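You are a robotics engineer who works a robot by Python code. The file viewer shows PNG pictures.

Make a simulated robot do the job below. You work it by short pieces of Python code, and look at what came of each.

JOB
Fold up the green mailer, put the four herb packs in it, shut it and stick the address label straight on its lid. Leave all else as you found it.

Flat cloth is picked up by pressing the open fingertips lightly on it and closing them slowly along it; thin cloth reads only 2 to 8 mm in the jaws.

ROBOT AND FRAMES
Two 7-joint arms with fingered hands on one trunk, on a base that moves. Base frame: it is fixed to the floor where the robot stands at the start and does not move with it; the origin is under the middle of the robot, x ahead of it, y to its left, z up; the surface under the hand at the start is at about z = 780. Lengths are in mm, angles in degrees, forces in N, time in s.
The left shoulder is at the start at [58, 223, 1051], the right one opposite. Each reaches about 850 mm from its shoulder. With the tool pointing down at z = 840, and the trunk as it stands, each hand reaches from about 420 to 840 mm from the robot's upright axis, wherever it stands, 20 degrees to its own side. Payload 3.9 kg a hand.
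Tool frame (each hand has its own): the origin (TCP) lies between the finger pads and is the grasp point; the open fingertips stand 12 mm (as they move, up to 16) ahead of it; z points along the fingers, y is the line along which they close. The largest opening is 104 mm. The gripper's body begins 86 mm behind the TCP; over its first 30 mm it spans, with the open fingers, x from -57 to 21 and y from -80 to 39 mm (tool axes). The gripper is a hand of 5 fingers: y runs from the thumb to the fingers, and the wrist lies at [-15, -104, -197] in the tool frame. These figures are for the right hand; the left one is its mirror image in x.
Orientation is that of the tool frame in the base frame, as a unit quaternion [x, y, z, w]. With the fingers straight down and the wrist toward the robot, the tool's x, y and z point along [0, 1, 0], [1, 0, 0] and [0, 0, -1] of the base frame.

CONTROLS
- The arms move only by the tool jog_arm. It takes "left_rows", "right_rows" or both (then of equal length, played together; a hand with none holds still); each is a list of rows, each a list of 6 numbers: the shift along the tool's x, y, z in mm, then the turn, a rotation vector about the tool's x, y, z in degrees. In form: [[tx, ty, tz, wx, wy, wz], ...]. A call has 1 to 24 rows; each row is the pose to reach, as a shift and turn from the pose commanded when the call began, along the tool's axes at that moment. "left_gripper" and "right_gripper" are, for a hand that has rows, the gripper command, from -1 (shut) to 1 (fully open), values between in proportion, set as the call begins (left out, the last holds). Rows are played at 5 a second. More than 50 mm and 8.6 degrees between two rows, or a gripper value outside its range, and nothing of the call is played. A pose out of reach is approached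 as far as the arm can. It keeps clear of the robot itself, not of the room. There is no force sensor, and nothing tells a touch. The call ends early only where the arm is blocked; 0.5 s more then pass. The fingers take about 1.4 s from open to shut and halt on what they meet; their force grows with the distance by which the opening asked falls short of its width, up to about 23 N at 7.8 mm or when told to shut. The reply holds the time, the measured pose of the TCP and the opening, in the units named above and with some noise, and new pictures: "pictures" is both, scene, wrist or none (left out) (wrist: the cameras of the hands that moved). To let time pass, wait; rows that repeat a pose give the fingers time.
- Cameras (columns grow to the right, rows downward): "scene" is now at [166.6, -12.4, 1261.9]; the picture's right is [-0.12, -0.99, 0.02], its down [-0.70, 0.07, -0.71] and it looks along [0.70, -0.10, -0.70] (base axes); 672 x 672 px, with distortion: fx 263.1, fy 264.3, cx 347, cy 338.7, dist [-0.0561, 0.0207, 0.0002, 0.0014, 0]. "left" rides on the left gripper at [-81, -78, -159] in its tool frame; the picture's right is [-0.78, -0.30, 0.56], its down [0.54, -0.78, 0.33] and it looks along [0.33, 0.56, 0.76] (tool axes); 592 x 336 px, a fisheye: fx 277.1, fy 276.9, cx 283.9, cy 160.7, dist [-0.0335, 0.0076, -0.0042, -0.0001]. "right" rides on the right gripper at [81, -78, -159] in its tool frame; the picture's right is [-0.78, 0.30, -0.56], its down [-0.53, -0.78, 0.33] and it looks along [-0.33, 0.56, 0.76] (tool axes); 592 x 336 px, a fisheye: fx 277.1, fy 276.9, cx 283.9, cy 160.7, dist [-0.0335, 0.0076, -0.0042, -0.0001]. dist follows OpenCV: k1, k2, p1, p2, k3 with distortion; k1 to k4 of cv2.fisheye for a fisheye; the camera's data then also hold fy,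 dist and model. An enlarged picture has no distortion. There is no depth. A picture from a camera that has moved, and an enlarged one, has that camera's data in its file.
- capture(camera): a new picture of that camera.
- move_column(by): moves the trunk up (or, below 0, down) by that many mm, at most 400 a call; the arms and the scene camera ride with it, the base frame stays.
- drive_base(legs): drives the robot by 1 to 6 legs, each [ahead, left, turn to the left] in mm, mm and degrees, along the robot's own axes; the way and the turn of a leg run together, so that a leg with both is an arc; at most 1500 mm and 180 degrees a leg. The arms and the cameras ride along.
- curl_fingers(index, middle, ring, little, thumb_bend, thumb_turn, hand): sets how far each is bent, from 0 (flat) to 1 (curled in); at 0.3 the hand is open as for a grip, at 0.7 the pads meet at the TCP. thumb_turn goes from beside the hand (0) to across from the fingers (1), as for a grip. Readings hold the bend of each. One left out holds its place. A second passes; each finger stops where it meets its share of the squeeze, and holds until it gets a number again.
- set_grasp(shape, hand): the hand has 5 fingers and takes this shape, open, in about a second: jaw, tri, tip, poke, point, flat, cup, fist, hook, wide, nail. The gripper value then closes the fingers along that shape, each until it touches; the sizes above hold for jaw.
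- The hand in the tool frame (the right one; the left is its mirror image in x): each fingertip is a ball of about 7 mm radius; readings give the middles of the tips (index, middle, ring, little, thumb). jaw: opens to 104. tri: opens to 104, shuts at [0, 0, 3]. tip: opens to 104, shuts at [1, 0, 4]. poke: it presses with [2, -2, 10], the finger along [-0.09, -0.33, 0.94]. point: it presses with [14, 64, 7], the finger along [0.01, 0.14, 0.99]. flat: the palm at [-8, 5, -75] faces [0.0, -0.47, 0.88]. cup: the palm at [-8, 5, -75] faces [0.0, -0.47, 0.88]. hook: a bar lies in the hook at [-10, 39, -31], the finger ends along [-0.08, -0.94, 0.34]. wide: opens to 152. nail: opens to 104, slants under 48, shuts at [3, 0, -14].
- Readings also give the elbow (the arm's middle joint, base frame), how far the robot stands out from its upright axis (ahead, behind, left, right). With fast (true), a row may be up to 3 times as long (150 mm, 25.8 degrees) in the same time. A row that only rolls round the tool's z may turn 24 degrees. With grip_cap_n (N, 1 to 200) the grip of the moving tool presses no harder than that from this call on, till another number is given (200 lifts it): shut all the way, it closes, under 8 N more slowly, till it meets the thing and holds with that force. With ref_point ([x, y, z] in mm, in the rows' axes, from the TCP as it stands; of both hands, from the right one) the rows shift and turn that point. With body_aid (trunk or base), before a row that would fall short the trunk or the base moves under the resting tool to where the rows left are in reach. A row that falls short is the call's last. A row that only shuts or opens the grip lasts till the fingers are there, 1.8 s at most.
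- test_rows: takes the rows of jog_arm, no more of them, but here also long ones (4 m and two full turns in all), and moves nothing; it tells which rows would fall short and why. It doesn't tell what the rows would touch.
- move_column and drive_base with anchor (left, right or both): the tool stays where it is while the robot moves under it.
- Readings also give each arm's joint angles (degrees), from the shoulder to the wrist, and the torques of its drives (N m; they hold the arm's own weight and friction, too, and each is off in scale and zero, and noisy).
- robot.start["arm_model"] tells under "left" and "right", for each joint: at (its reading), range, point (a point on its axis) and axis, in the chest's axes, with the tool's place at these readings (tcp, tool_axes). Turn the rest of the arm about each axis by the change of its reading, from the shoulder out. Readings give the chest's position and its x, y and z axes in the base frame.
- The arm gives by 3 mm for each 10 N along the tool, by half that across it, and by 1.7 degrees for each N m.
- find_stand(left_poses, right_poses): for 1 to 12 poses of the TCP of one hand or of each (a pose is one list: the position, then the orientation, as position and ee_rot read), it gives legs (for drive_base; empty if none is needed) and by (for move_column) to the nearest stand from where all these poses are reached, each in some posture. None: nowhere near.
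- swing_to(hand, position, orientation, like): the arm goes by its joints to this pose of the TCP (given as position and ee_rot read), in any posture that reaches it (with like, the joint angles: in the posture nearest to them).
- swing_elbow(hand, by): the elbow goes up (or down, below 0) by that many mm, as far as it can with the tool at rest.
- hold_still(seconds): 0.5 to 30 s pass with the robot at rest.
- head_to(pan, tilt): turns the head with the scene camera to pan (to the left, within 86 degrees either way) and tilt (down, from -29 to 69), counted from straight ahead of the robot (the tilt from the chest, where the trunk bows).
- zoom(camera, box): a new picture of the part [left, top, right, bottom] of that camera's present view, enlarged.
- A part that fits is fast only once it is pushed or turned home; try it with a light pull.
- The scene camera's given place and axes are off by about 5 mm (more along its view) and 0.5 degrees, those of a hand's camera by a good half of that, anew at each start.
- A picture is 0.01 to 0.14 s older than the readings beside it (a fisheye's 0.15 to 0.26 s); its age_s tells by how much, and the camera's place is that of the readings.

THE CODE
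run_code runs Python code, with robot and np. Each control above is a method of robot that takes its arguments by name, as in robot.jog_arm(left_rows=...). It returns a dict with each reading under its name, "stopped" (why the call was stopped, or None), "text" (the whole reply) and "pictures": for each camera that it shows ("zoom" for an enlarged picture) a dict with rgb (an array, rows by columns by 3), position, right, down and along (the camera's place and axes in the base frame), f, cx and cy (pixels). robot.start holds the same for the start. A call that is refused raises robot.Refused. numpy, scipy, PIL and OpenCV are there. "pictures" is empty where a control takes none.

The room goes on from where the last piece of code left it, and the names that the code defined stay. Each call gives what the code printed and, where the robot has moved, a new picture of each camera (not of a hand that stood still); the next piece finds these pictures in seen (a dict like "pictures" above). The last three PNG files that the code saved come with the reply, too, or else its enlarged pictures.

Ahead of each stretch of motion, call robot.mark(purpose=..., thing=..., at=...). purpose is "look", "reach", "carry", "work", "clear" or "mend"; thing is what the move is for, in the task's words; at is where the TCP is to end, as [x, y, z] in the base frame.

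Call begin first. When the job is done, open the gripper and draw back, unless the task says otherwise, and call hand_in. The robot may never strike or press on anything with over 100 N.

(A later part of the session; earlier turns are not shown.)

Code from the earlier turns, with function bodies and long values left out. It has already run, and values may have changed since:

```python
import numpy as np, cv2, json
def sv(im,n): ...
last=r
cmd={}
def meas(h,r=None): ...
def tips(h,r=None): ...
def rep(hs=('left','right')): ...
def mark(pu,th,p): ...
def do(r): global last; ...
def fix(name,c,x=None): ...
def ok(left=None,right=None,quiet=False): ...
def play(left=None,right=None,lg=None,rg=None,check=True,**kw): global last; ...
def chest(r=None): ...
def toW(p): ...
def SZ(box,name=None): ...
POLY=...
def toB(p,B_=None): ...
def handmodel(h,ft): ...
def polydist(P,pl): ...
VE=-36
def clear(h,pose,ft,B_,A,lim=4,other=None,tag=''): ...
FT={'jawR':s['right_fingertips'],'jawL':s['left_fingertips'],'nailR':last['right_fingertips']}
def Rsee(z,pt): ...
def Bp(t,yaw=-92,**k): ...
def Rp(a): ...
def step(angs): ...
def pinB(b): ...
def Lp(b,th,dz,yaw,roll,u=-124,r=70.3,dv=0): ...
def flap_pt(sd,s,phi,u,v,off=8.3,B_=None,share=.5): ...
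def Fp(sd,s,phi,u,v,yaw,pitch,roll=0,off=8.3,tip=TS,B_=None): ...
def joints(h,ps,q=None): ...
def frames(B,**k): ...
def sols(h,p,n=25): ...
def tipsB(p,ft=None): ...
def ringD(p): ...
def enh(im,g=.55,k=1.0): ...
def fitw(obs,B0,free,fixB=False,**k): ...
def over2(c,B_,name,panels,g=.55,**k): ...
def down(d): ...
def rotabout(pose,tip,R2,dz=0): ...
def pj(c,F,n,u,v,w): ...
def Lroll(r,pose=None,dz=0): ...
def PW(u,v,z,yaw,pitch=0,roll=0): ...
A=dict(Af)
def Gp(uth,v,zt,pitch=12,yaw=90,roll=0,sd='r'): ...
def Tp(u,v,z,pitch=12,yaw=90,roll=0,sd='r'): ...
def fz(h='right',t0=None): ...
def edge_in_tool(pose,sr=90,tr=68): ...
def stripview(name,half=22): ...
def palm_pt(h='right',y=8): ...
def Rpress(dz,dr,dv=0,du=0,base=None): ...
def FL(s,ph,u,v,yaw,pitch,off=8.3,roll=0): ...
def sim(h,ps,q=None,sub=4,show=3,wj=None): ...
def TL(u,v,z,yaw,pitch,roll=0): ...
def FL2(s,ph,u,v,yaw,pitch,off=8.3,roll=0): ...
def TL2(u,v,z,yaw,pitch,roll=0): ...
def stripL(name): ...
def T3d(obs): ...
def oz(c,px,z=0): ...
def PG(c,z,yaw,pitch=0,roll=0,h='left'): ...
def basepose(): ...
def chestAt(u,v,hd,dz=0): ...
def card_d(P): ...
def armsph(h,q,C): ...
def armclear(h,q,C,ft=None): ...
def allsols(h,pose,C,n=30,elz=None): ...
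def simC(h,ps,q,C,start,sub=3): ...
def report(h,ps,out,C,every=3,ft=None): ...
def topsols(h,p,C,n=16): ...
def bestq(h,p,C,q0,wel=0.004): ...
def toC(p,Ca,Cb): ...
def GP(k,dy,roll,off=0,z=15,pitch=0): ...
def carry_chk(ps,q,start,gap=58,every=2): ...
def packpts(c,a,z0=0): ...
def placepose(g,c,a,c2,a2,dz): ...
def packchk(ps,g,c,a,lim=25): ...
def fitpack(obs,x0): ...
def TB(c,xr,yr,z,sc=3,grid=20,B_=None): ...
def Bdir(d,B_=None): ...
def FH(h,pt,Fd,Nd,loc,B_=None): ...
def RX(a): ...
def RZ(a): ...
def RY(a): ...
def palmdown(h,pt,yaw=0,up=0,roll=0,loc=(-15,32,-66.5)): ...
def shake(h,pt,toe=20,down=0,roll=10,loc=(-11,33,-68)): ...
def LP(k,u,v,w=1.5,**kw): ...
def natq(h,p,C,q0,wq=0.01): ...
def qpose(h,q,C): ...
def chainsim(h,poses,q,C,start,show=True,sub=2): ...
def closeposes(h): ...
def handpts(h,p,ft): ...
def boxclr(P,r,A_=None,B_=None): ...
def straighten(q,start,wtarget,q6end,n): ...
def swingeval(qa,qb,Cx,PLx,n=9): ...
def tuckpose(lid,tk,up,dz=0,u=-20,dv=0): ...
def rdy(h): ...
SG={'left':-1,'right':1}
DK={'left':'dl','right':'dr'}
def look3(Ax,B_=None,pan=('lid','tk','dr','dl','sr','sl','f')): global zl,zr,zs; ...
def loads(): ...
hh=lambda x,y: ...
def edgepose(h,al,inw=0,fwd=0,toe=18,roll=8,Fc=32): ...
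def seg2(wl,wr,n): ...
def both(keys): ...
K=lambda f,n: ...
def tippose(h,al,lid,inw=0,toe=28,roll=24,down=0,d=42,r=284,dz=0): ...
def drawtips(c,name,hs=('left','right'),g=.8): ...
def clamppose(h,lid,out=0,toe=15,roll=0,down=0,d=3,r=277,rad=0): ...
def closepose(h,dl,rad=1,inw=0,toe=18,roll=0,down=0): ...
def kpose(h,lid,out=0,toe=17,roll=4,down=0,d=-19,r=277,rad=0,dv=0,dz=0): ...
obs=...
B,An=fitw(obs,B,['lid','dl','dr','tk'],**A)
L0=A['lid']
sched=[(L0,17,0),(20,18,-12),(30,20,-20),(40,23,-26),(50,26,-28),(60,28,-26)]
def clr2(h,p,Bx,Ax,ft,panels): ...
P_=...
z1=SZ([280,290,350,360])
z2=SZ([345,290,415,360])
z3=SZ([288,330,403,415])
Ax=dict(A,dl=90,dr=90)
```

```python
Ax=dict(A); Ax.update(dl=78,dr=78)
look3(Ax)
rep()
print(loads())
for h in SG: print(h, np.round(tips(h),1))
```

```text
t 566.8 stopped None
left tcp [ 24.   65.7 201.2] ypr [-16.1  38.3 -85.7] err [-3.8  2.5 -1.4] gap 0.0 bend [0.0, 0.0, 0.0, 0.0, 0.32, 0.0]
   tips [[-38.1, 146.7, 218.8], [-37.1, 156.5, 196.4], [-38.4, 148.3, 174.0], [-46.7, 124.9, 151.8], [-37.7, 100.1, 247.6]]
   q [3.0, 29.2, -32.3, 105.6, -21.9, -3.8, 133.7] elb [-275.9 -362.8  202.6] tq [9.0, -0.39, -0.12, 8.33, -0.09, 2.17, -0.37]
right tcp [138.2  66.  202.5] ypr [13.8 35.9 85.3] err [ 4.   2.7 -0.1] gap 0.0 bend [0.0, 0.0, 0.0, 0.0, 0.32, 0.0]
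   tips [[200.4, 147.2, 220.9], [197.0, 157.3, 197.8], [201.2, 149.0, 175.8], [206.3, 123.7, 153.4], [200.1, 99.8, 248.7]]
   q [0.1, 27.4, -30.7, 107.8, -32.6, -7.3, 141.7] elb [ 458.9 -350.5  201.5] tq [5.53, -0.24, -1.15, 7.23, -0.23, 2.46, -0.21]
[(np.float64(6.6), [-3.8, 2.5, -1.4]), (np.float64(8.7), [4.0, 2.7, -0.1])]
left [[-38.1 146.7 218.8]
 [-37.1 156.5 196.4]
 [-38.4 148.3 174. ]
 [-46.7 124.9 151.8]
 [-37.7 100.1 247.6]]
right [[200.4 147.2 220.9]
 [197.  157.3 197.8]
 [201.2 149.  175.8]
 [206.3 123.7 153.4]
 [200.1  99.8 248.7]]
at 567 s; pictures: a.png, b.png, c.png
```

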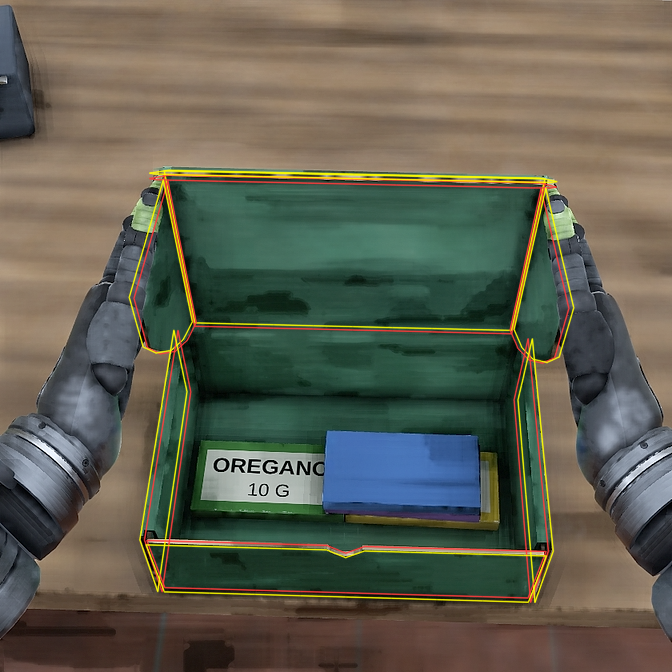

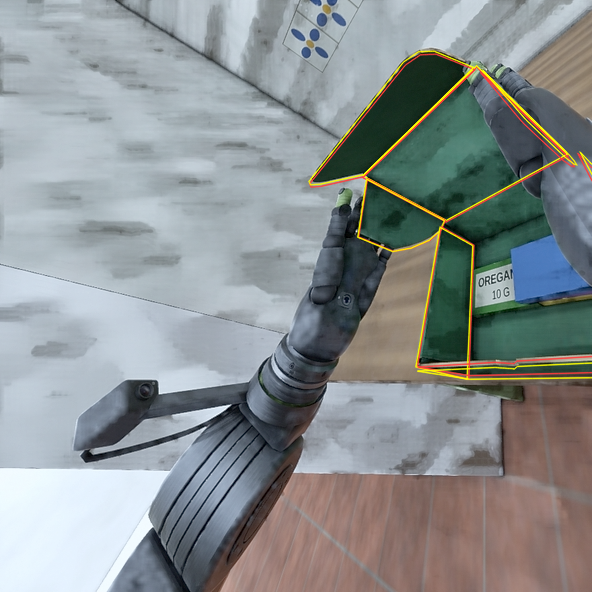

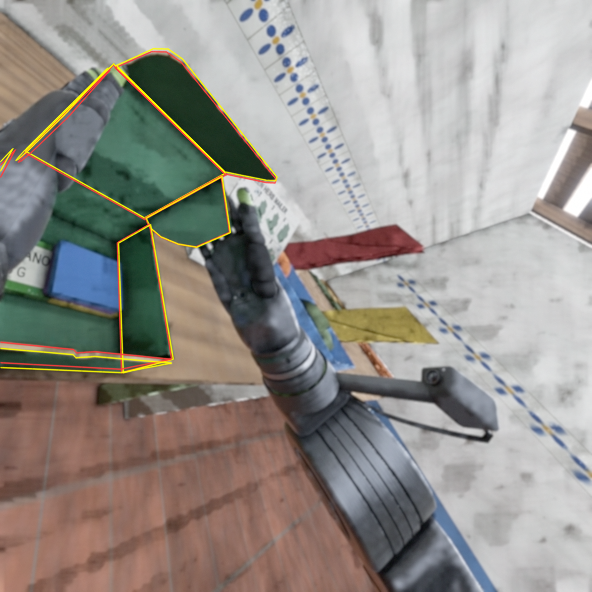

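```python
def handB(h,p):
    S,N=handmodel(h,FT['flatR' if h=='right' else 'flatL']); P=toW(p[0]+S[:,:3]@p[1].T); return np.array([toB(q)[0] if False else q for q in P]),S[:,3],N
def flapang(h,p,lid=L0):
    k='dr' if h=='right' else 'dl'
    P,r,N=handB(h,p)
    Ax=dict(A);Ax.update(lid=lid,dr=90,dl=90);F=frames(B,**Ax)
    Q=(P-F['lid'][:3,3])@F['lid'][:3,:3]
    return Q,r,N
Q,r,N=flapang('right',meas('right'))
for q,rr,n in zip(Q,r,N): print(n,np.round(q,1),rr,'inner u',round(abs(q[0])-rr,1))
```

```text
indexP [137.7 304.   83. ] 12.0 inner u 125.7
indexP [136.4 303.7  71.1] 11.5 inner u 124.9
indexP [135.2 303.5  59.1] 11.0 inner u 124.2
indexP [133.9 303.3  47.2] 10.5 inner u 123.4
indexP [132.7 303.   35.3] 10.0 inner u 122.7
indexM [132.7 303.   35.3] 10.0 inner u 122.7
indexM [129.5 302.6  25.8] 9.666666666666666 inner u 119.8
indexM [126.3 302.3  16.3] 9.333333333333334 inner u 117.0
indexM [123.1 301.9   6.8] 9.0 inner u 114.1
indexD [123.1 301.9   6.8] 9.0 inner u 114.1
indexD [118.8 301.5  -1.4] 8.0 inner u 110.8
indexT [115.2 301.1  -8.2] 7.0 inner u 108.2
middleP [140.1 283.1  81.5] 12.0 inner u 128.1
middleP [136.9 282.5  68.6] 11.5 inner u 125.4
middleP [133.8 281.9  55.7] 11.0 inner u 122.8
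middleP [130.6 281.2  42.8] 10.5 inner u 120.1
middleP [127.4 280.6  29.9] 10.0 inner u 117.4
middleM [127.4 280.6  29.9] 10.0 inner u 117.4
middleM [124.8 280.1  19.2] 9.666666666666666 inner u 115.2
middleM [122.2 279.6   8.5] 9.333333333333334 inner u 112.9
middleM [119.6 279.1  -2.1] 9.0 inner u 110.6
middleD [119.6 279.1  -2.1] 9.0 inner u 110.6
middleD [117.3 278.6 -11.8] 8.0 inner u 109.3
middleT [115.3 278.3 -19.7] 7.0 inner u 108.3
ringP [141.4 264.2  84.9] 12.0 inner u 129.4
ringP [138.5 263.1  72.9] 11.5 inner u 127.0
ringP [135.5 262.   60.9] 11.0 inner u 124.5
ringP [132.6 261.   48.8] 10.5 inner u 122.1
ringP [129.7 259.9  36.8] 10.0 inner u 119.7
ringM [129.7 259.9  36.8] 10.0 inner u 119.7
ringM [127.3 259.   26.8] 9.666666666666666 inner u 117.6
ringM [124.9 258.1  16.7] 9.333333333333334 inner u 115.5
ringM [122.4 257.2   6.7] 9.0 inner u 113.4
ringD [122.4 257.2   6.7] 9.0 inner u 113.4
ringD [120.2 256.3  -2.7] 8.0 inner u 112.2
ringT [118.3 255.7 -10.3] 7.0 inner u 111.3
littleP [145.5 246.6  91.7] 12.0 inner u 133.5
littleP [143.9 245.1  81.9] 11.5 inner u 132.4
littleP [142.2 243.7  72. ] 11.0 inner u 131.2
littleP [140.5 242.3  62.2] 10.5 inner u 130.0
littleP [138.9 240.9  52.4] 10.0 inner u 128.9
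littleM [138.9 240.9  52.4] 10.0 inner u 128.9
littleM [135.6 239.5  44.8] 9.666666666666666 inner u 125.9
littleM [132.3 238.2  37.2] 9.333333333333334 inner u 122.9
littleM [129.  236.9  29.6] 9.0 inner u 120.0
littleD [129.  236.9  29.6] 9.0 inner u 120.0
littleD [124.1 235.4  22.3] 8.0 inner u 116.1
littleT [120.1 234.2  16.4] 7.0 inner u 113.1
thenar [136.9 292.5 119.2] 18.0 inner u 118.9
thenar [128.4 296.5 109.7] 16.75 inner u 111.7
thenar [119.9 300.6 100.2] 15.5 inner u 104.4
thenar [111.4 304.7  90.8] 14.25 inner u 97.1
thenar [102.9 308.8  81.3] 13.0 inner u 89.9
thumbP [102.9 308.8  81.3] 11.0 inner u 91.9
thumbP [101.7 312.9  70.3] 10.833333333333334 inner u 90.9
thumbP [100.6 316.9  59.3] 10.666666666666666 inner u 89.9
thumbP [ 99.5 321.   48.3] 10.5 inner u 89.0
thumbD [ 99.5 321.   48.3] 10.5 inner u 89.0
thumbD [105.1 324.1  44.6] 9.75 inner u 95.3
thumbD [110.7 327.2  41. ] 9.0 inner u 101.7
thumbT [118.1 331.3  36.1] 8.3 inner u 109.8
palm [140.9 300.3  86.4] 15.0 inner u 125.9
palm [143.7 299.3 100. ] 16.0 inner u 127.7
palm [146.5 298.4 113.7] 17.0 inner u 129.5
palm [149.3 297.4 127.3] 18.0 inner u 131.3
palm [152.  296.5 140.9] 19.0 inner u 133.0
palm [154.8 295.5 154.5] 20.0 inner u 134.8
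palm [142.2 284.3  86.7] 15.0 inner u 127.2
palm [144.9 284.3 100.3] 16.0 inner u 128.9
palm [147.6 284.3 113.9] 17.0 inner u 130.6
palm [150.3 284.4 127.5] 18.0 inner u 132.3
palm [153.  284.4 141.1] 19.0 inner u 134.0
palm [155.7 284.4 154.7] 20.0 inner u 135.7
palm [143.6 266.4  86.9] 15.0 inner u 128.6
palm [146.2 267.5 100.5] 16.0 inner u 130.2
palm [148.8 268.6 114.1] 17.0 inner u 131.8
palm [151.5 269.6 127.7] 18.0 inner u 133.5
palm [154.1 270.7 141.3] 19.0 inner u 135.1
palm [156.7 271.8 154.9] 20.0 inner u 136.7
palm [144.9 249.5  87.2] 15.0 inner u 129.9
palm [147.5 251.5 100.8] 16.0 inner u 131.5
palm [150.  253.6 114.4] 17.0 inner u 133.0
palm [152.6 255.7 127.9] 18.0 inner u 134.6
palm [155.1 257.8 141.5] 19.0 inner u 136.1
palm [157.6 259.9 155.1] 20.0 inner u 137.6
flange [165.2 280.5 174.7] 32.0 inner u 133.2
flange [175.3 281.7 200.4] 40.0 inner u 135.3
wrist [201.3 284.4 242.2] 52.0 inner u 149.3
cam [173.9 381.1 212.2] 24.0 inner u 149.9
camarm [175.  367.1 212.4] 9.0 inner u 166.0
camarm [174.4 350.3 210.1] 9.0 inner u 165.4
camarm [173.9 333.5 207.9] 9.0 inner u 164.9
camarm [173.4 316.7 205.6] 9.0 inner u 164.4
at 567 s; pictures: none, as the robot has not moved
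```

```python
tg=lambda h:kpose(h,L0,-16,toe=5,roll=1)
P=both([K(tg,5)])
print(ok(P['left'],P['right']))
for h in SG: print(h, clr2(h,tg(h),B,dict(A,dr=90,dl=90),FT['flatR' if h=='right' else 'flatL'],['tk','sr','sl','f']))
if ok(P['left'],P['right']):
    mark('work','dust flaps of the green mailer',tg('right')[0])
    play(P['left'],P['right'])
    do(robot.hold_still(seconds=0.5)) if False else None
    rep(); print(loads())
    look3(dict(A,dl=90,dr=90))
```

```text
True
left {'tk': ('thumbT', 9), 'sr': ('littleT', 238), 'sl': ('littleM', 65), 'f': ('palm', 71)}
right {'tk': ('thumbT', 9), 'sr': ('littleM', 65), 'sl': ('littleT', 236), 'f': ('palm', 71)}
t 568.4 stopped None
left tcp [ 36.4  79.9 203.9] ypr [-12.6  47.5 -88.7] err [-8.9  2.9 -2.9] gap 0.0 bend [0.0, 0.0, 0.0, 0.0, 0.32, 0.0]
   tips [[-41.5, 144.5, 217.8], [-40.7, 155.8, 195.0], [-41.3, 146.2, 173.5], [-41.0, 122.1, 150.9], [-33.6, 100.0, 246.7]]
   q [-3.5, 12.8, -25.0, 106.5, -33.5, -10.9, 131.8] elb [-191.1 -392.9  169.7] tq [7.67, -5.34, -5.99, 8.2, 0.13, 3.23, -0.37]
right tcp [124.6  81.  206.5] ypr [ 2.  37.  88.4] err [ 8.   3.9 -0.3] gap 0.0 bend [0.0, 0.0, 0.0, 0.0, 0.32, 0.0]
   tips [[200.9, 146.4, 220.6], [201.8, 156.1, 197.9], [201.9, 147.5, 176.4], [200.1, 121.6, 153.7], [194.9, 100.3, 249.0]]
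   q [-4.9, 11.7, -25.6, 107.9, -45.8, -14.7, 142.0] elb [ 378.  -381.4  173.5] tq [5.2, -4.46, -7.55, 6.54, 0.04, 4.16, -0.14]
[(np.float64(11.1), [-8.9, 2.9, -2.9]), (np.float64(16.0), [8.0, 3.9, -0.3])]
at 568 s; pictures: scene, right, left, a.png, b.png, c.png
```

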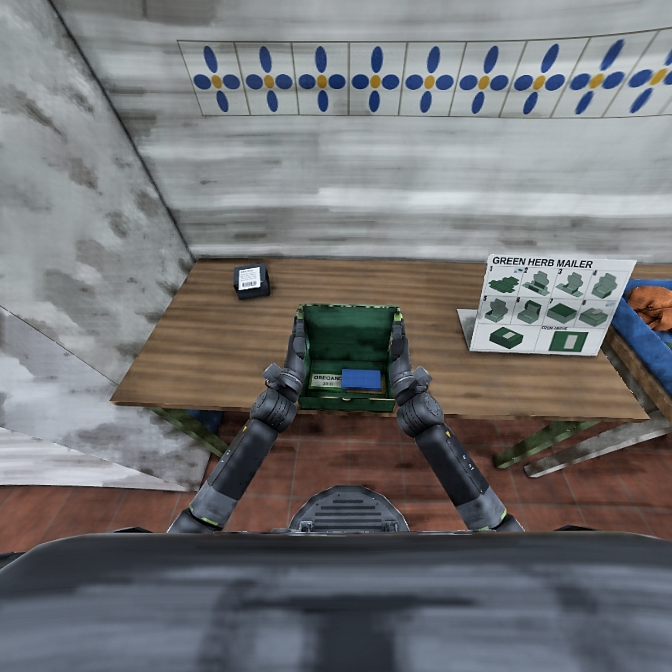

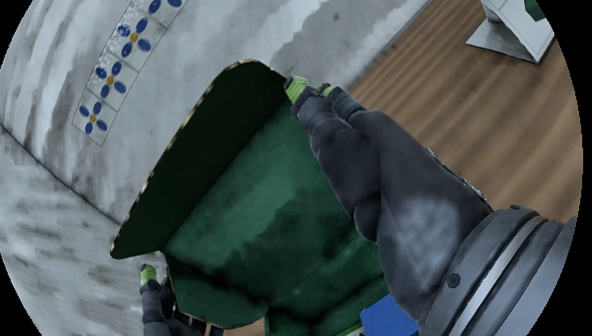

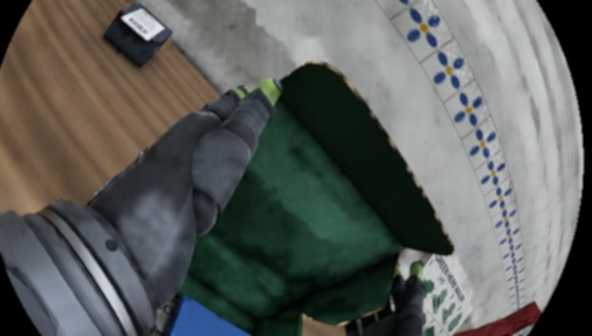

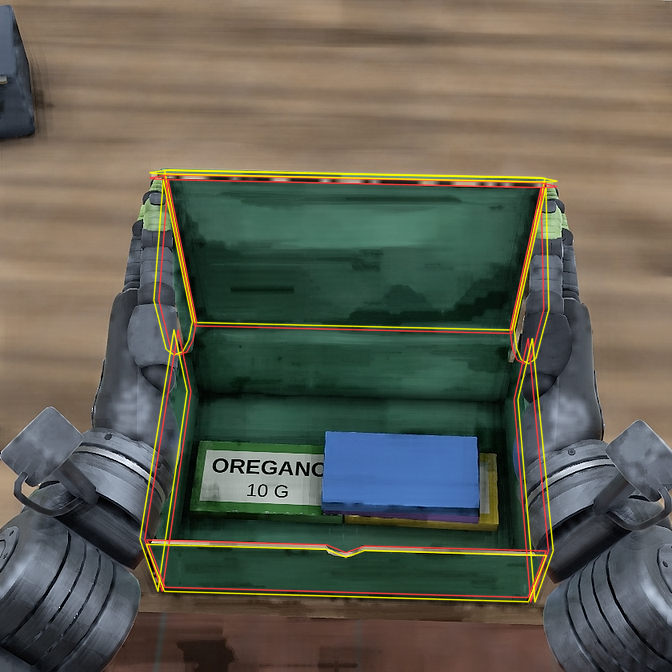

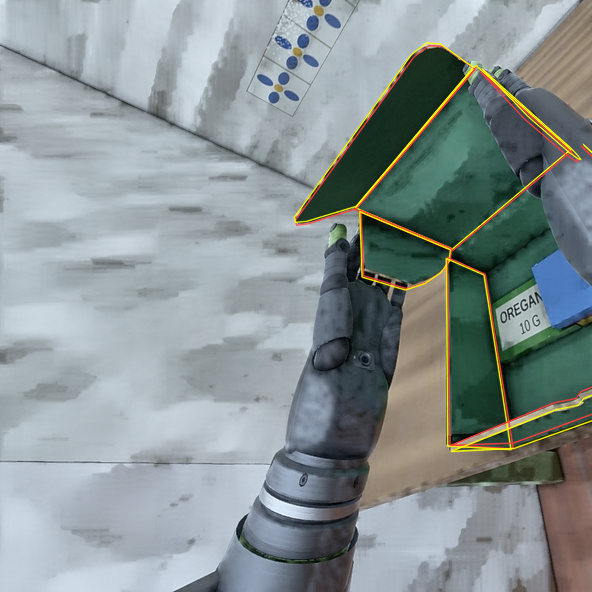

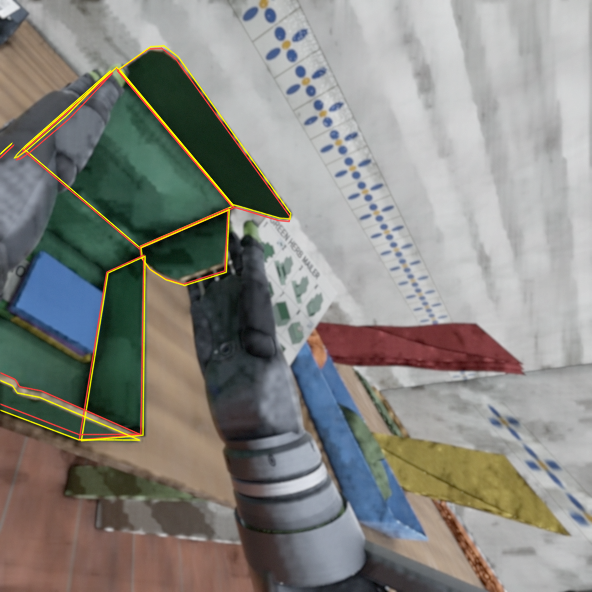

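```python
Ax=dict(A,dl=90,dr=90)
z1=fix('right',robot.zoom(camera='right',box=[170,220,290,336])['pictures']['zoom']); over2(z1,B,'a.png',('dl','sl'),g=.5,**Ax)
z2=fix('left',robot.zoom(camera='left',box=[285,220,405,336])['pictures']['zoom']); over2(z2,B,'b.png',('dr','sr'),g=.5,**Ax)
z3=SZ([295,295,405,405]); sv(enh(z3['rgb'],.6),'c.png')
def seqpose(h,lid,toe,down,out=-16,rad=2.5,dv=0): return kpose(h,lid,out,toe=toe,roll=1,down=down,rad=rad,dv=dv)
for lid,toe,down in [(20,5,-12),(30,6,-17),(40,9,-18),(50,14,-18),(60,20,-18),(66,23,-18)]:
    h='right'; p=seqpose(h,lid,toe,down,out=-8)
    print(lid,toe,down,clr2(h,p,B,dict(A,lid=lid,dr=90,dl=90),FT['flatR'],['tk','sr','tr','f','table']))
```

```text
20 5 -12 {'tk': ('thumbT', 10), 'sr': ('palm', 33), 'tr': ('palm', 32), 'f': ('palm', 33), 'table': ('flange', 114)}
30 6 -17 {'tk': ('thumbT', 4), 'sr': ('palm', 19), 'tr': ('palm', 18), 'f': ('palm', 18), 'table': ('palm', 98)}
40 9 -18 {'tk': ('thumbT', -5), 'sr': ('palm', 14), 'tr': ('palm', 15), 'f': ('palm', 15), 'table': ('palm', 93)}
50 14 -18 {'tk': ('thumbP', -10), 'sr': ('palm', 14), 'tr': ('palm', 13), 'f': ('palm', 15), 'table': ('palm', 88)}
60 20 -18 {'tk': ('thumbP', -11), 'sr': ('palm', 13), 'tr': ('palm', 14), 'f': ('palm', 17), 'table': ('palm', 80)}
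66 23 -18 {'tk': ('thenar', -6), 'sr': ('littleM', 8), 'tr': ('littleM', 7), 'f': ('palm', 18), 'table': ('palm', 73)}
at 568 s; pictures: a.png, b.png, c.png
```

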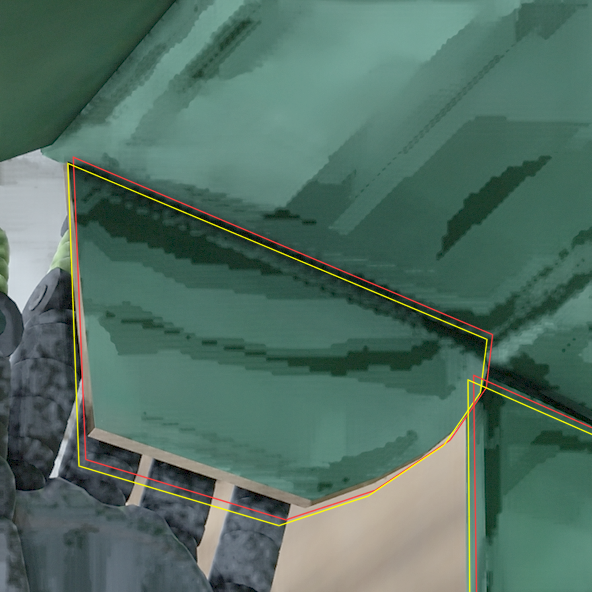

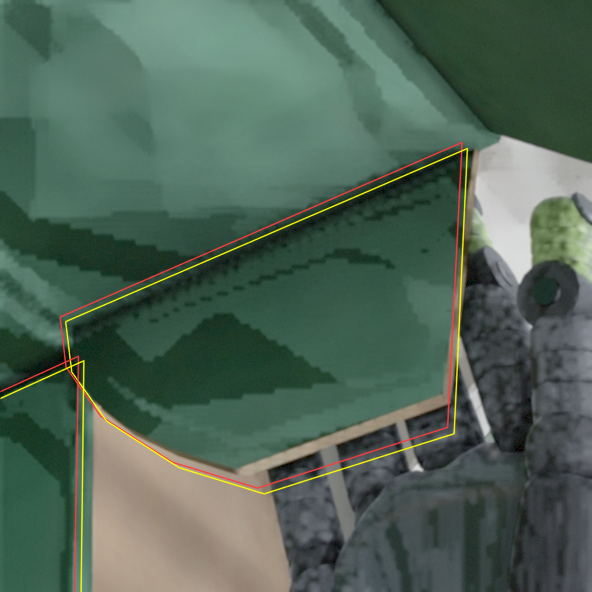

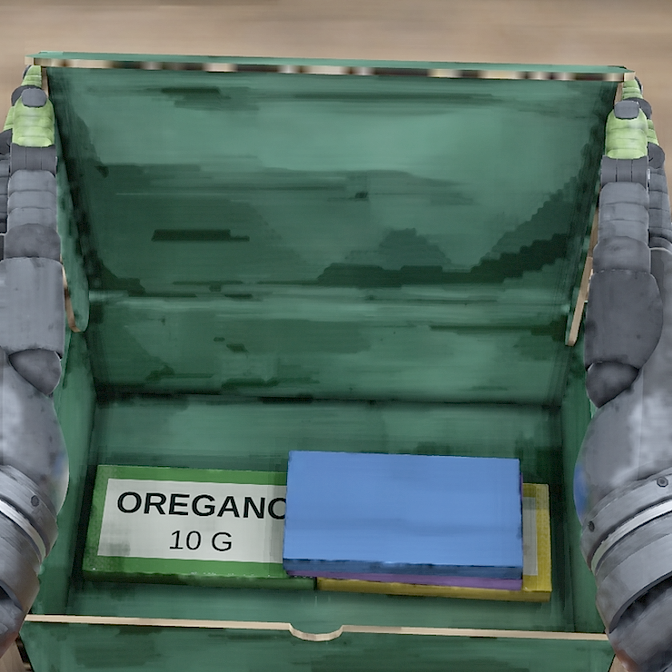

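```python
P=both([K(lambda h:kpose(h,L0,-16,toe=5,roll=1,dv=6,dz=2),2),K(lambda h:kpose(h,L0,-16,toe=6,roll=1,dv=26,dz=2),3),K(lambda h:kpose(h,L0,-16,toe=6,roll=1,dv=31,dz=0),2)])
mark('carry','green mailer, back from the table edge',P['right'][-1][0])
play(P['left'],P['right'])
rep(); print(loads())
Bn=B+[0,30,0]
look3(dict(A,dl=94,dr=94),Bn)
```

```text
t 570.3 stopped None
left tcp [ 35.3 110.1 205.7] ypr [  1.8  32.2 -88.5] err [-8.6  3.3 -1.1] gap 96.0 bend [0.01, 0.0, 0.02, 0.0, 0.32, 0.0]
   tips [[-38.0, 176.3, 219.3], [-41.2, 187.2, 196.7], [-38.0, 176.4, 175.5], [-39.6, 153.5, 152.6], [-34.2, 131.5, 248.7]]
   q [2.5, 14.2, -26.5, 101.7, -30.1, -11.0, 132.1] elb [-201.4 -360.4  172.3] tq [9.29, -7.09, -5.79, 8.15, 0.13, 3.38, -0.39]
right tcp [126.9 109.6 206.1] ypr [-5.8 28.4 88.3] err [ 8.9  2.8 -0.7] gap 95.9 bend [0.0, 0.0, 0.0, 0.01, 0.32, 0.0]
   tips [[201.1, 174.8, 219.9], [203.1, 185.7, 197.2], [202.4, 176.0, 176.2], [200.4, 151.7, 152.6], [196.8, 130.0, 248.6]]
   q [0.7, 12.9, -26.3, 103.3, -42.1, -14.5, 141.8] elb [ 381.9 -351.4  172. ] tq [7.21, -4.57, -7.83, 6.65, 0.23, 4.19, -0.19]
[(np.float64(11.7), [-8.6, 3.4, -1.1]), (np.float64(16.1), [8.9, 2.8, -0.7])]
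at 571 s; pictures: scene, right, left, a.png, b.png, c.png
```

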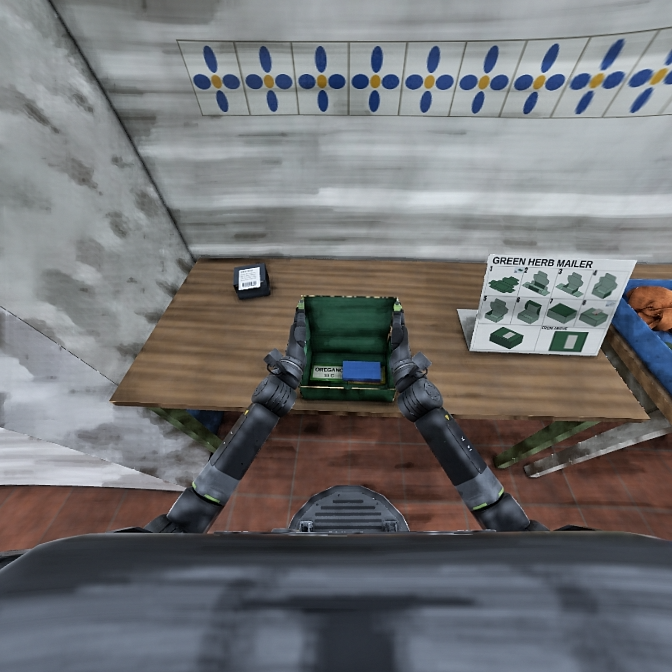

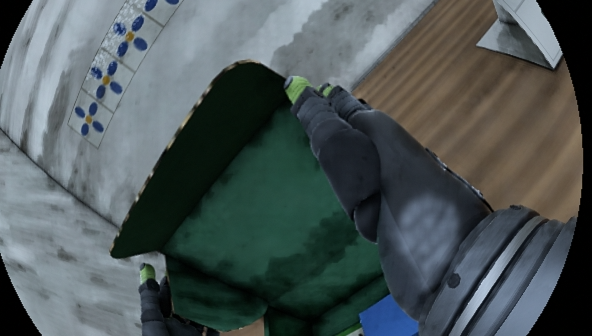

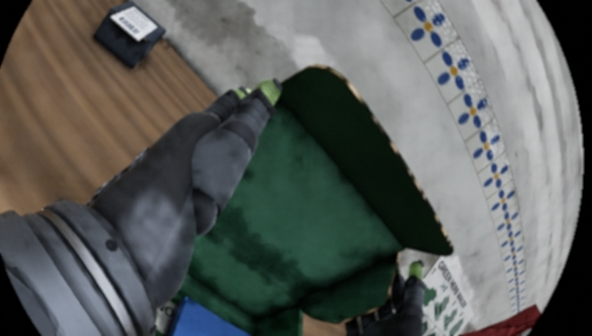

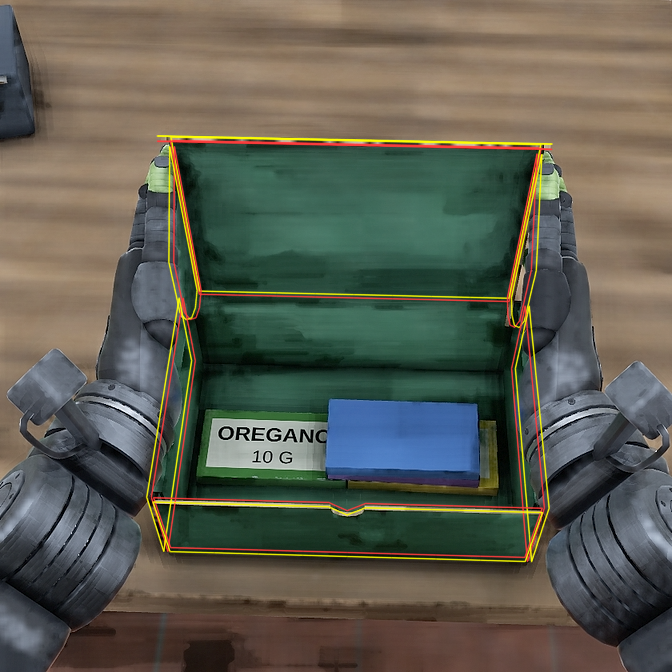

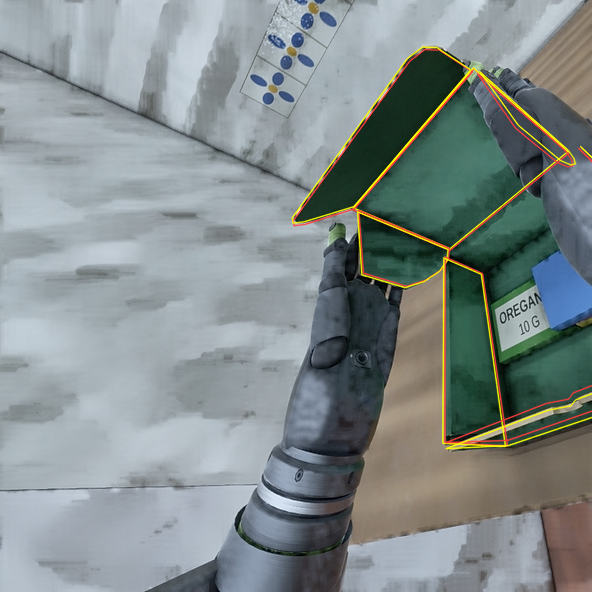

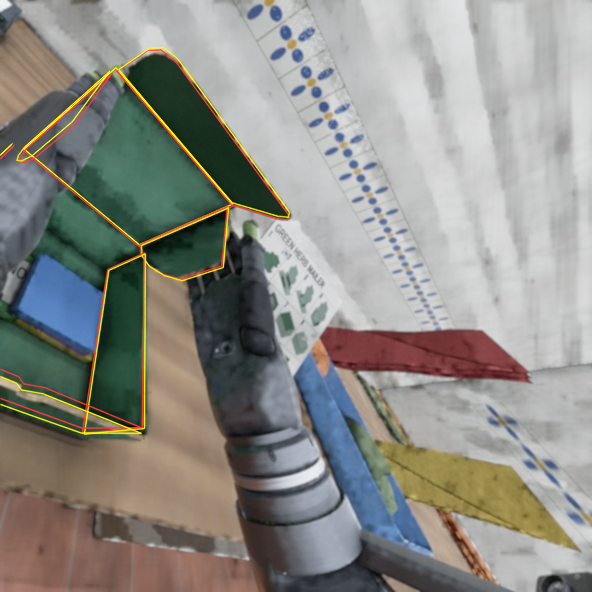

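```python
B=np.array([81.0,81.0,0.0])
sch=[(12,6,-4,-16),(20,7,-12,-16),(26,8,-16,-16),(32,9,-19,-16),(38,14,-22,-17),(44,20,-26,-18),(51,25,-28,-19),(60,28,-26,-20),(66,29,-24,-20)]
for lid,toe,down,out in sch:
    h='right'; p=seqpose(h,lid,toe,down,out=out+8)
    S,N=handmodel(h,FT['flatR']);
    print(lid,toe,down,clr2(h,p,B,dict(A,lid=lid,dr=90,dl=90),FT['flatR'],['tk','sr','tr','f','table']))
Pall=both([K(lambda h,s=s:seqpose(h,s[0],s[1],s[2],out=s[3]),2) for s in sch])
print(ok(Pall['left'],Pall['right']))
```

```text
12 6 -4 {'tk': ('thumbT', 10), 'sr': ('palm', 57), 'tr': ('palm', 55), 'f': ('palm', 57), 'table': ('wrist', 130)}
20 7 -12 {'tk': ('thumbT', 11), 'sr': ('palm', 33), 'tr': ('palm', 32), 'f': ('palm', 33), 'table': ('wrist', 99)}
26 8 -16 {'tk': ('thumbT', 8), 'sr': ('palm', 22), 'tr': ('palm', 22), 'f': ('palm', 22), 'table': ('wrist', 85)}
32 9 -19 {'tk': ('thumbT', 4), 'sr': ('palm', 13), 'tr': ('palm', 13), 'f': ('palm', 14), 'table': ('wrist', 76)}
38 14 -22 {'tk': ('thumbT', 3), 'sr': ('palm', 11), 'tr': ('palm', 11), 'f': ('palm', 13), 'table': ('wrist', 65)}
44 20 -26 {'tk': ('thumbD', 3), 'sr': ('palm', 15), 'tr': ('palm', 16), 'f': ('palm', 20), 'table': ('wrist', 49)}
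51 25 -28 {'tk': ('thumbD', 0), 'sr': ('palm', 17), 'tr': ('palm', 18), 'f': ('palm', 27), 'table': ('wrist', 41)}
60 28 -26 {'tk': ('thumbP', -9), 'sr': ('littleM', 13), 'tr': ('littleM', 12), 'f': ('palm', 27), 'table': ('flange', 49)}
66 29 -24 {'tk': ('thumbP', -3), 'sr': ('littleM', 6), 'tr': ('littleM', 5), 'f': ('palm', 24), 'table': ('palm', 50)}
True
at 571 s; pictures: scene
```

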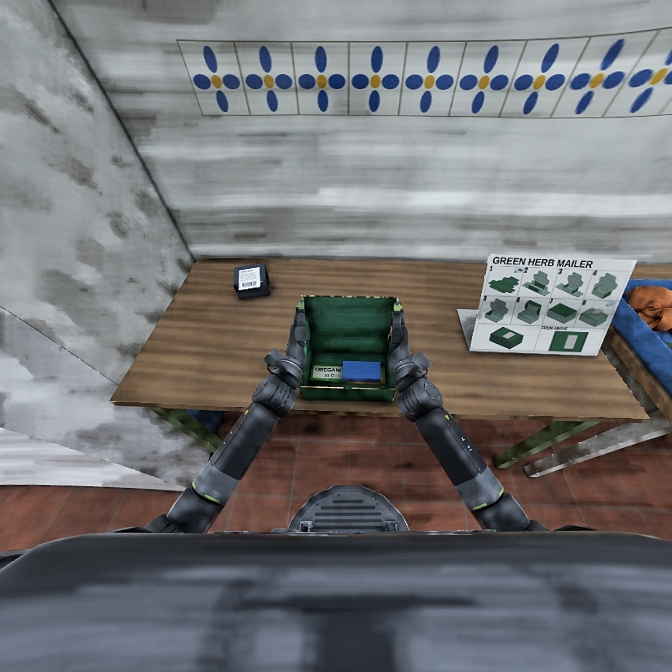

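```python
P=both([K(lambda h,s=s:seqpose(h,s[0],s[1],s[2],out=s[3],rad=3),2) for s in sch[:4]])
mark('work','lid of the green mailer',P['right'][-1][0])
play(P['left'],P['right'])
rep(); print(loads())
look3(dict(A,lid=30,dl=90,dr=90))
```

```text
t 573.0 stopped None
left tcp [ 30.6  56.9 174. ] ypr [-85.1 115.9 -70.3] err [-9.1  1.2  1.7] gap 96.0 bend [0.02, 0.0, 0.0, 0.0, 0.32, 0.0]
   tips [[-37.8, 117.5, 209.7], [-41.0, 136.8, 193.0], [-40.3, 135.2, 168.9], [-41.3, 119.0, 140.4], [-37.4, 66.6, 223.2]]
   q [-7.2, -2.1, -6.9, 87.7, -37.2, 32.3, 116.4] elb [-110.7 -409.7  167.7] tq [5.99, -6.59, -7.93, 4.96, -1.17, 1.85, -0.13]
right tcp [128.7  57.8 173.9] ypr [ 84.9 116.1  70.5] err [6.4 2.1 1.6] gap 95.9 bend [0.0, 0.0, 0.0, 0.0, 0.32, 0.0]
   tips [[199.1, 118.5, 210.1], [200.7, 136.8, 192.2], [200.9, 134.8, 168.4], [199.6, 119.2, 138.9], [197.4, 66.5, 222.1]]
   q [-9.8, -7.1, -3.6, 89.6, -40.6, 32.0, 114.9] elb [ 275.6 -411.3  170.6] tq [3.01, -5.93, -9.32, 3.27, -1.55, 2.05, -0.13]
[(np.float64(7.7), [-9.1, 1.2, 1.7]), (np.float64(9.7), [6.4, 2.1, 1.6])]
at 573 s; pictures: scene, right, left, a.png, b.png, c.png
```

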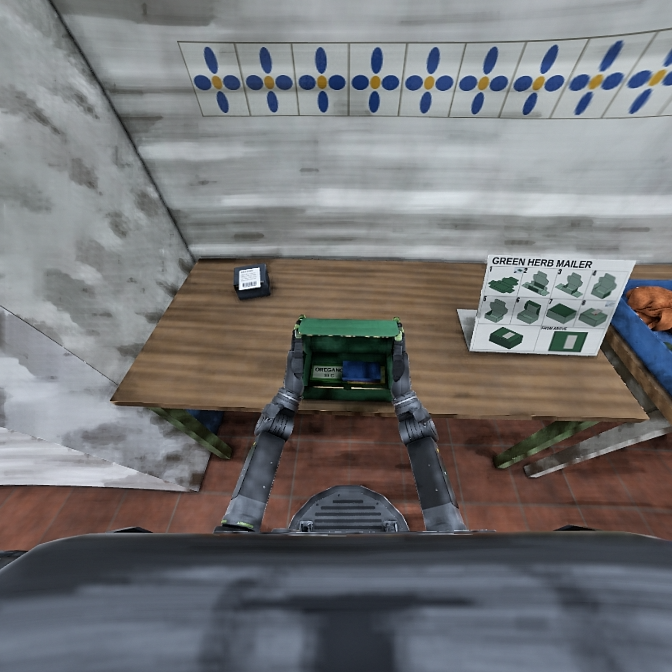

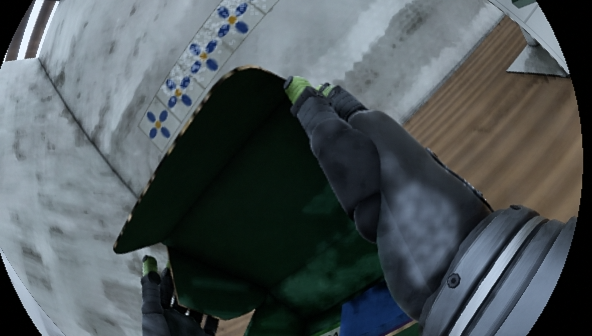

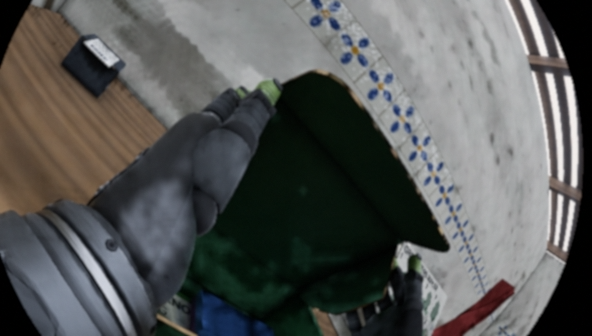

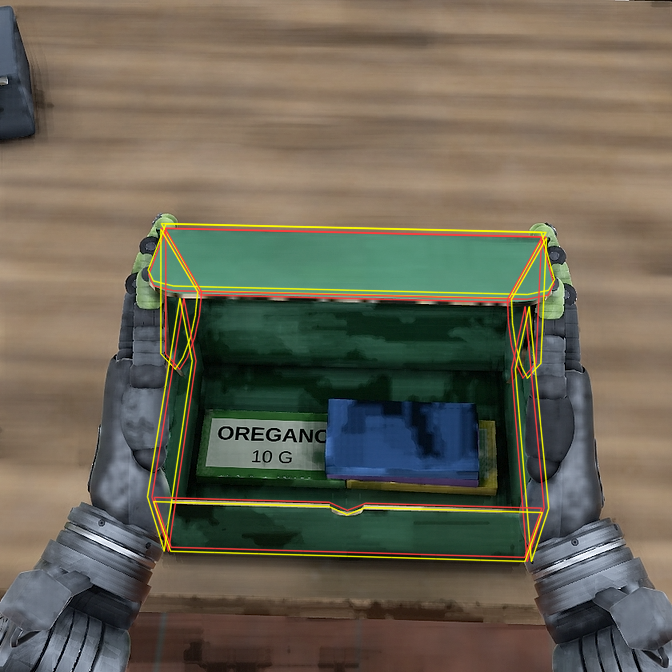

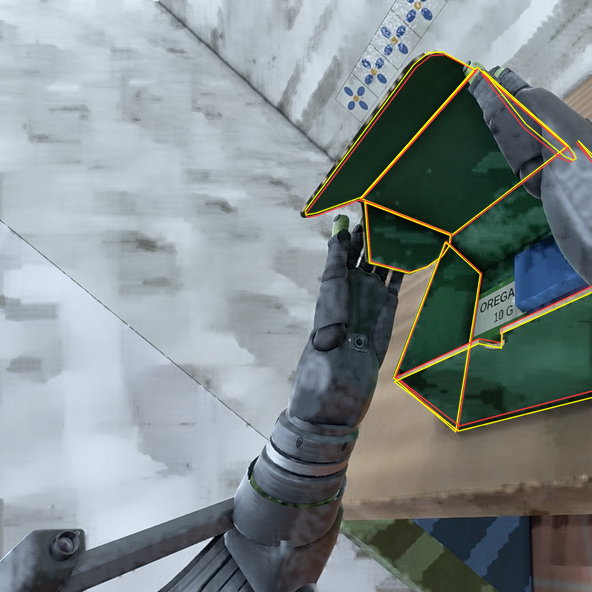

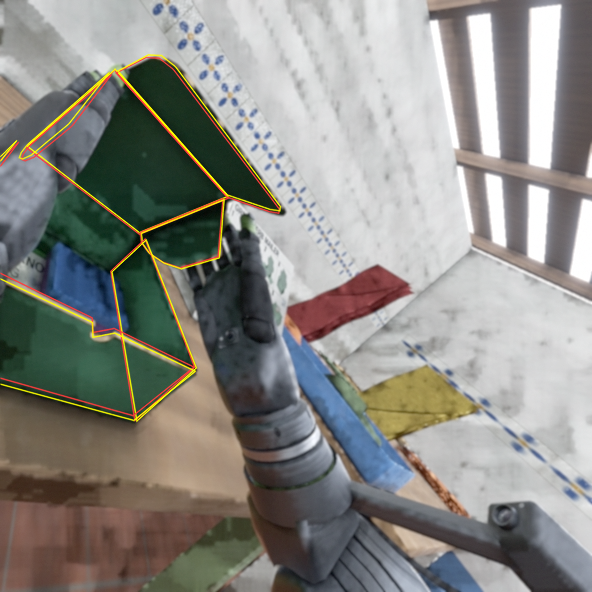

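```python
Ax=dict(A,lid=31,dl=90,dr=90)
z1=fix('right',robot.zoom(camera='right',box=[160,226,270,336])['pictures']['zoom']); over2(z1,B,'a.png',(),g=.45,**Ax)
z2=fix('left',robot.zoom(camera='left',box=[290,226,400,336])['pictures']['zoom']); over2(z2,B,'b.png',(),g=.45,**Ax)
z3=SZ([295,300,405,410]); sv(enh(z3['rgb'],.5),'c.png')
```

```text
at 573 s; pictures: a.png, b.png, c.png
```

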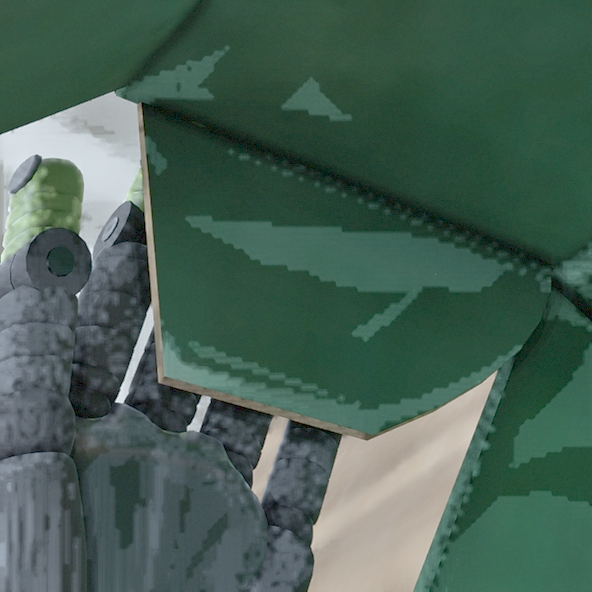

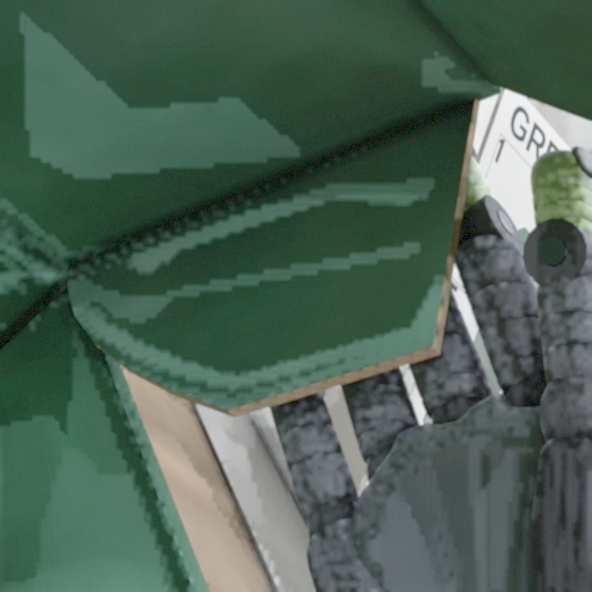

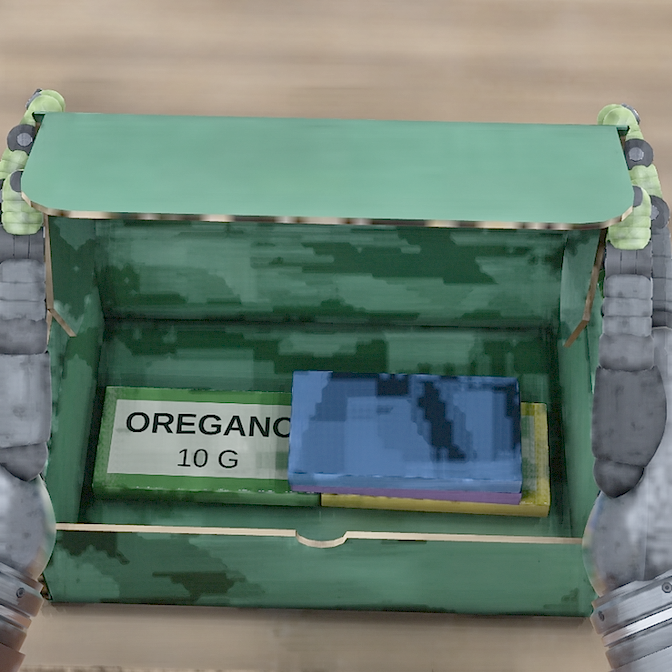

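```python
sch2=[(38,12,-22,-17,3),(44,18,-26,-18,2.5),(51,24,-28,-19.5,2),(58,27,-27,-20,1.5),(64,29,-25,-20,1)]
P=both([K(lambda h,s=s:seqpose(h,s[0],s[1],s[2],out=s[3],rad=s[4]),2) for s in sch2])
mark('work','lid of the green mailer',P['right'][-1][0])
play(P['left'],P['right'])
rep(); print(loads())
look3(dict(A,lid=63,dl=89,dr=89))
```

```text
t 575.7 stopped None
left tcp [  9.1 -10.7 122.1] ypr [-86.6  96.7 -63.8] err [-2.   2.3 -1.1] gap 96.0 bend [0.05, 0.0, 0.0, 0.0, 0.32, 0.0]
   tips [[-24.3, 62.0, 170.8], [-29.1, 84.8, 157.9], [-33.6, 86.1, 135.8], [-41.4, 74.7, 104.8], [-45.5, 13.9, 181.7]]
   q [-5.1, 15.8, -15.5, 78.6, -30.4, 51.7, 114.8] elb [-210.8 -401.5  177.4] tq [6.68, 0.46, -1.66, 6.12, -0.38, 1.48, 0.1]
right tcp [152.7 -11.4 123.7] ypr [86.7 97.1 64. ] err [1.7 1.7 0.5] gap 95.9 bend [0.03, 0.0, 0.0, 0.0, 0.32, 0.0]
   tips [[189.5, 61.6, 172.9], [190.0, 83.3, 158.7], [197.5, 86.3, 136.6], [207.9, 74.6, 105.9], [208.3, 13.0, 182.2]]
   q [-8.1, 16.2, -17.0, 82.0, -25.0, 47.4, 108.7] elb [ 403.3 -399.9  175.8] tq [3.88, 0.82, -2.12, 5.05, -0.59, 1.2, 0.13]
[(np.float64(4.2), [-2.0, 2.3, -1.1]), (np.float64(4.2), [1.7, 1.7, 0.5])]
at 576 s; pictures: scene, right, left, a.png, b.png, c.png
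```

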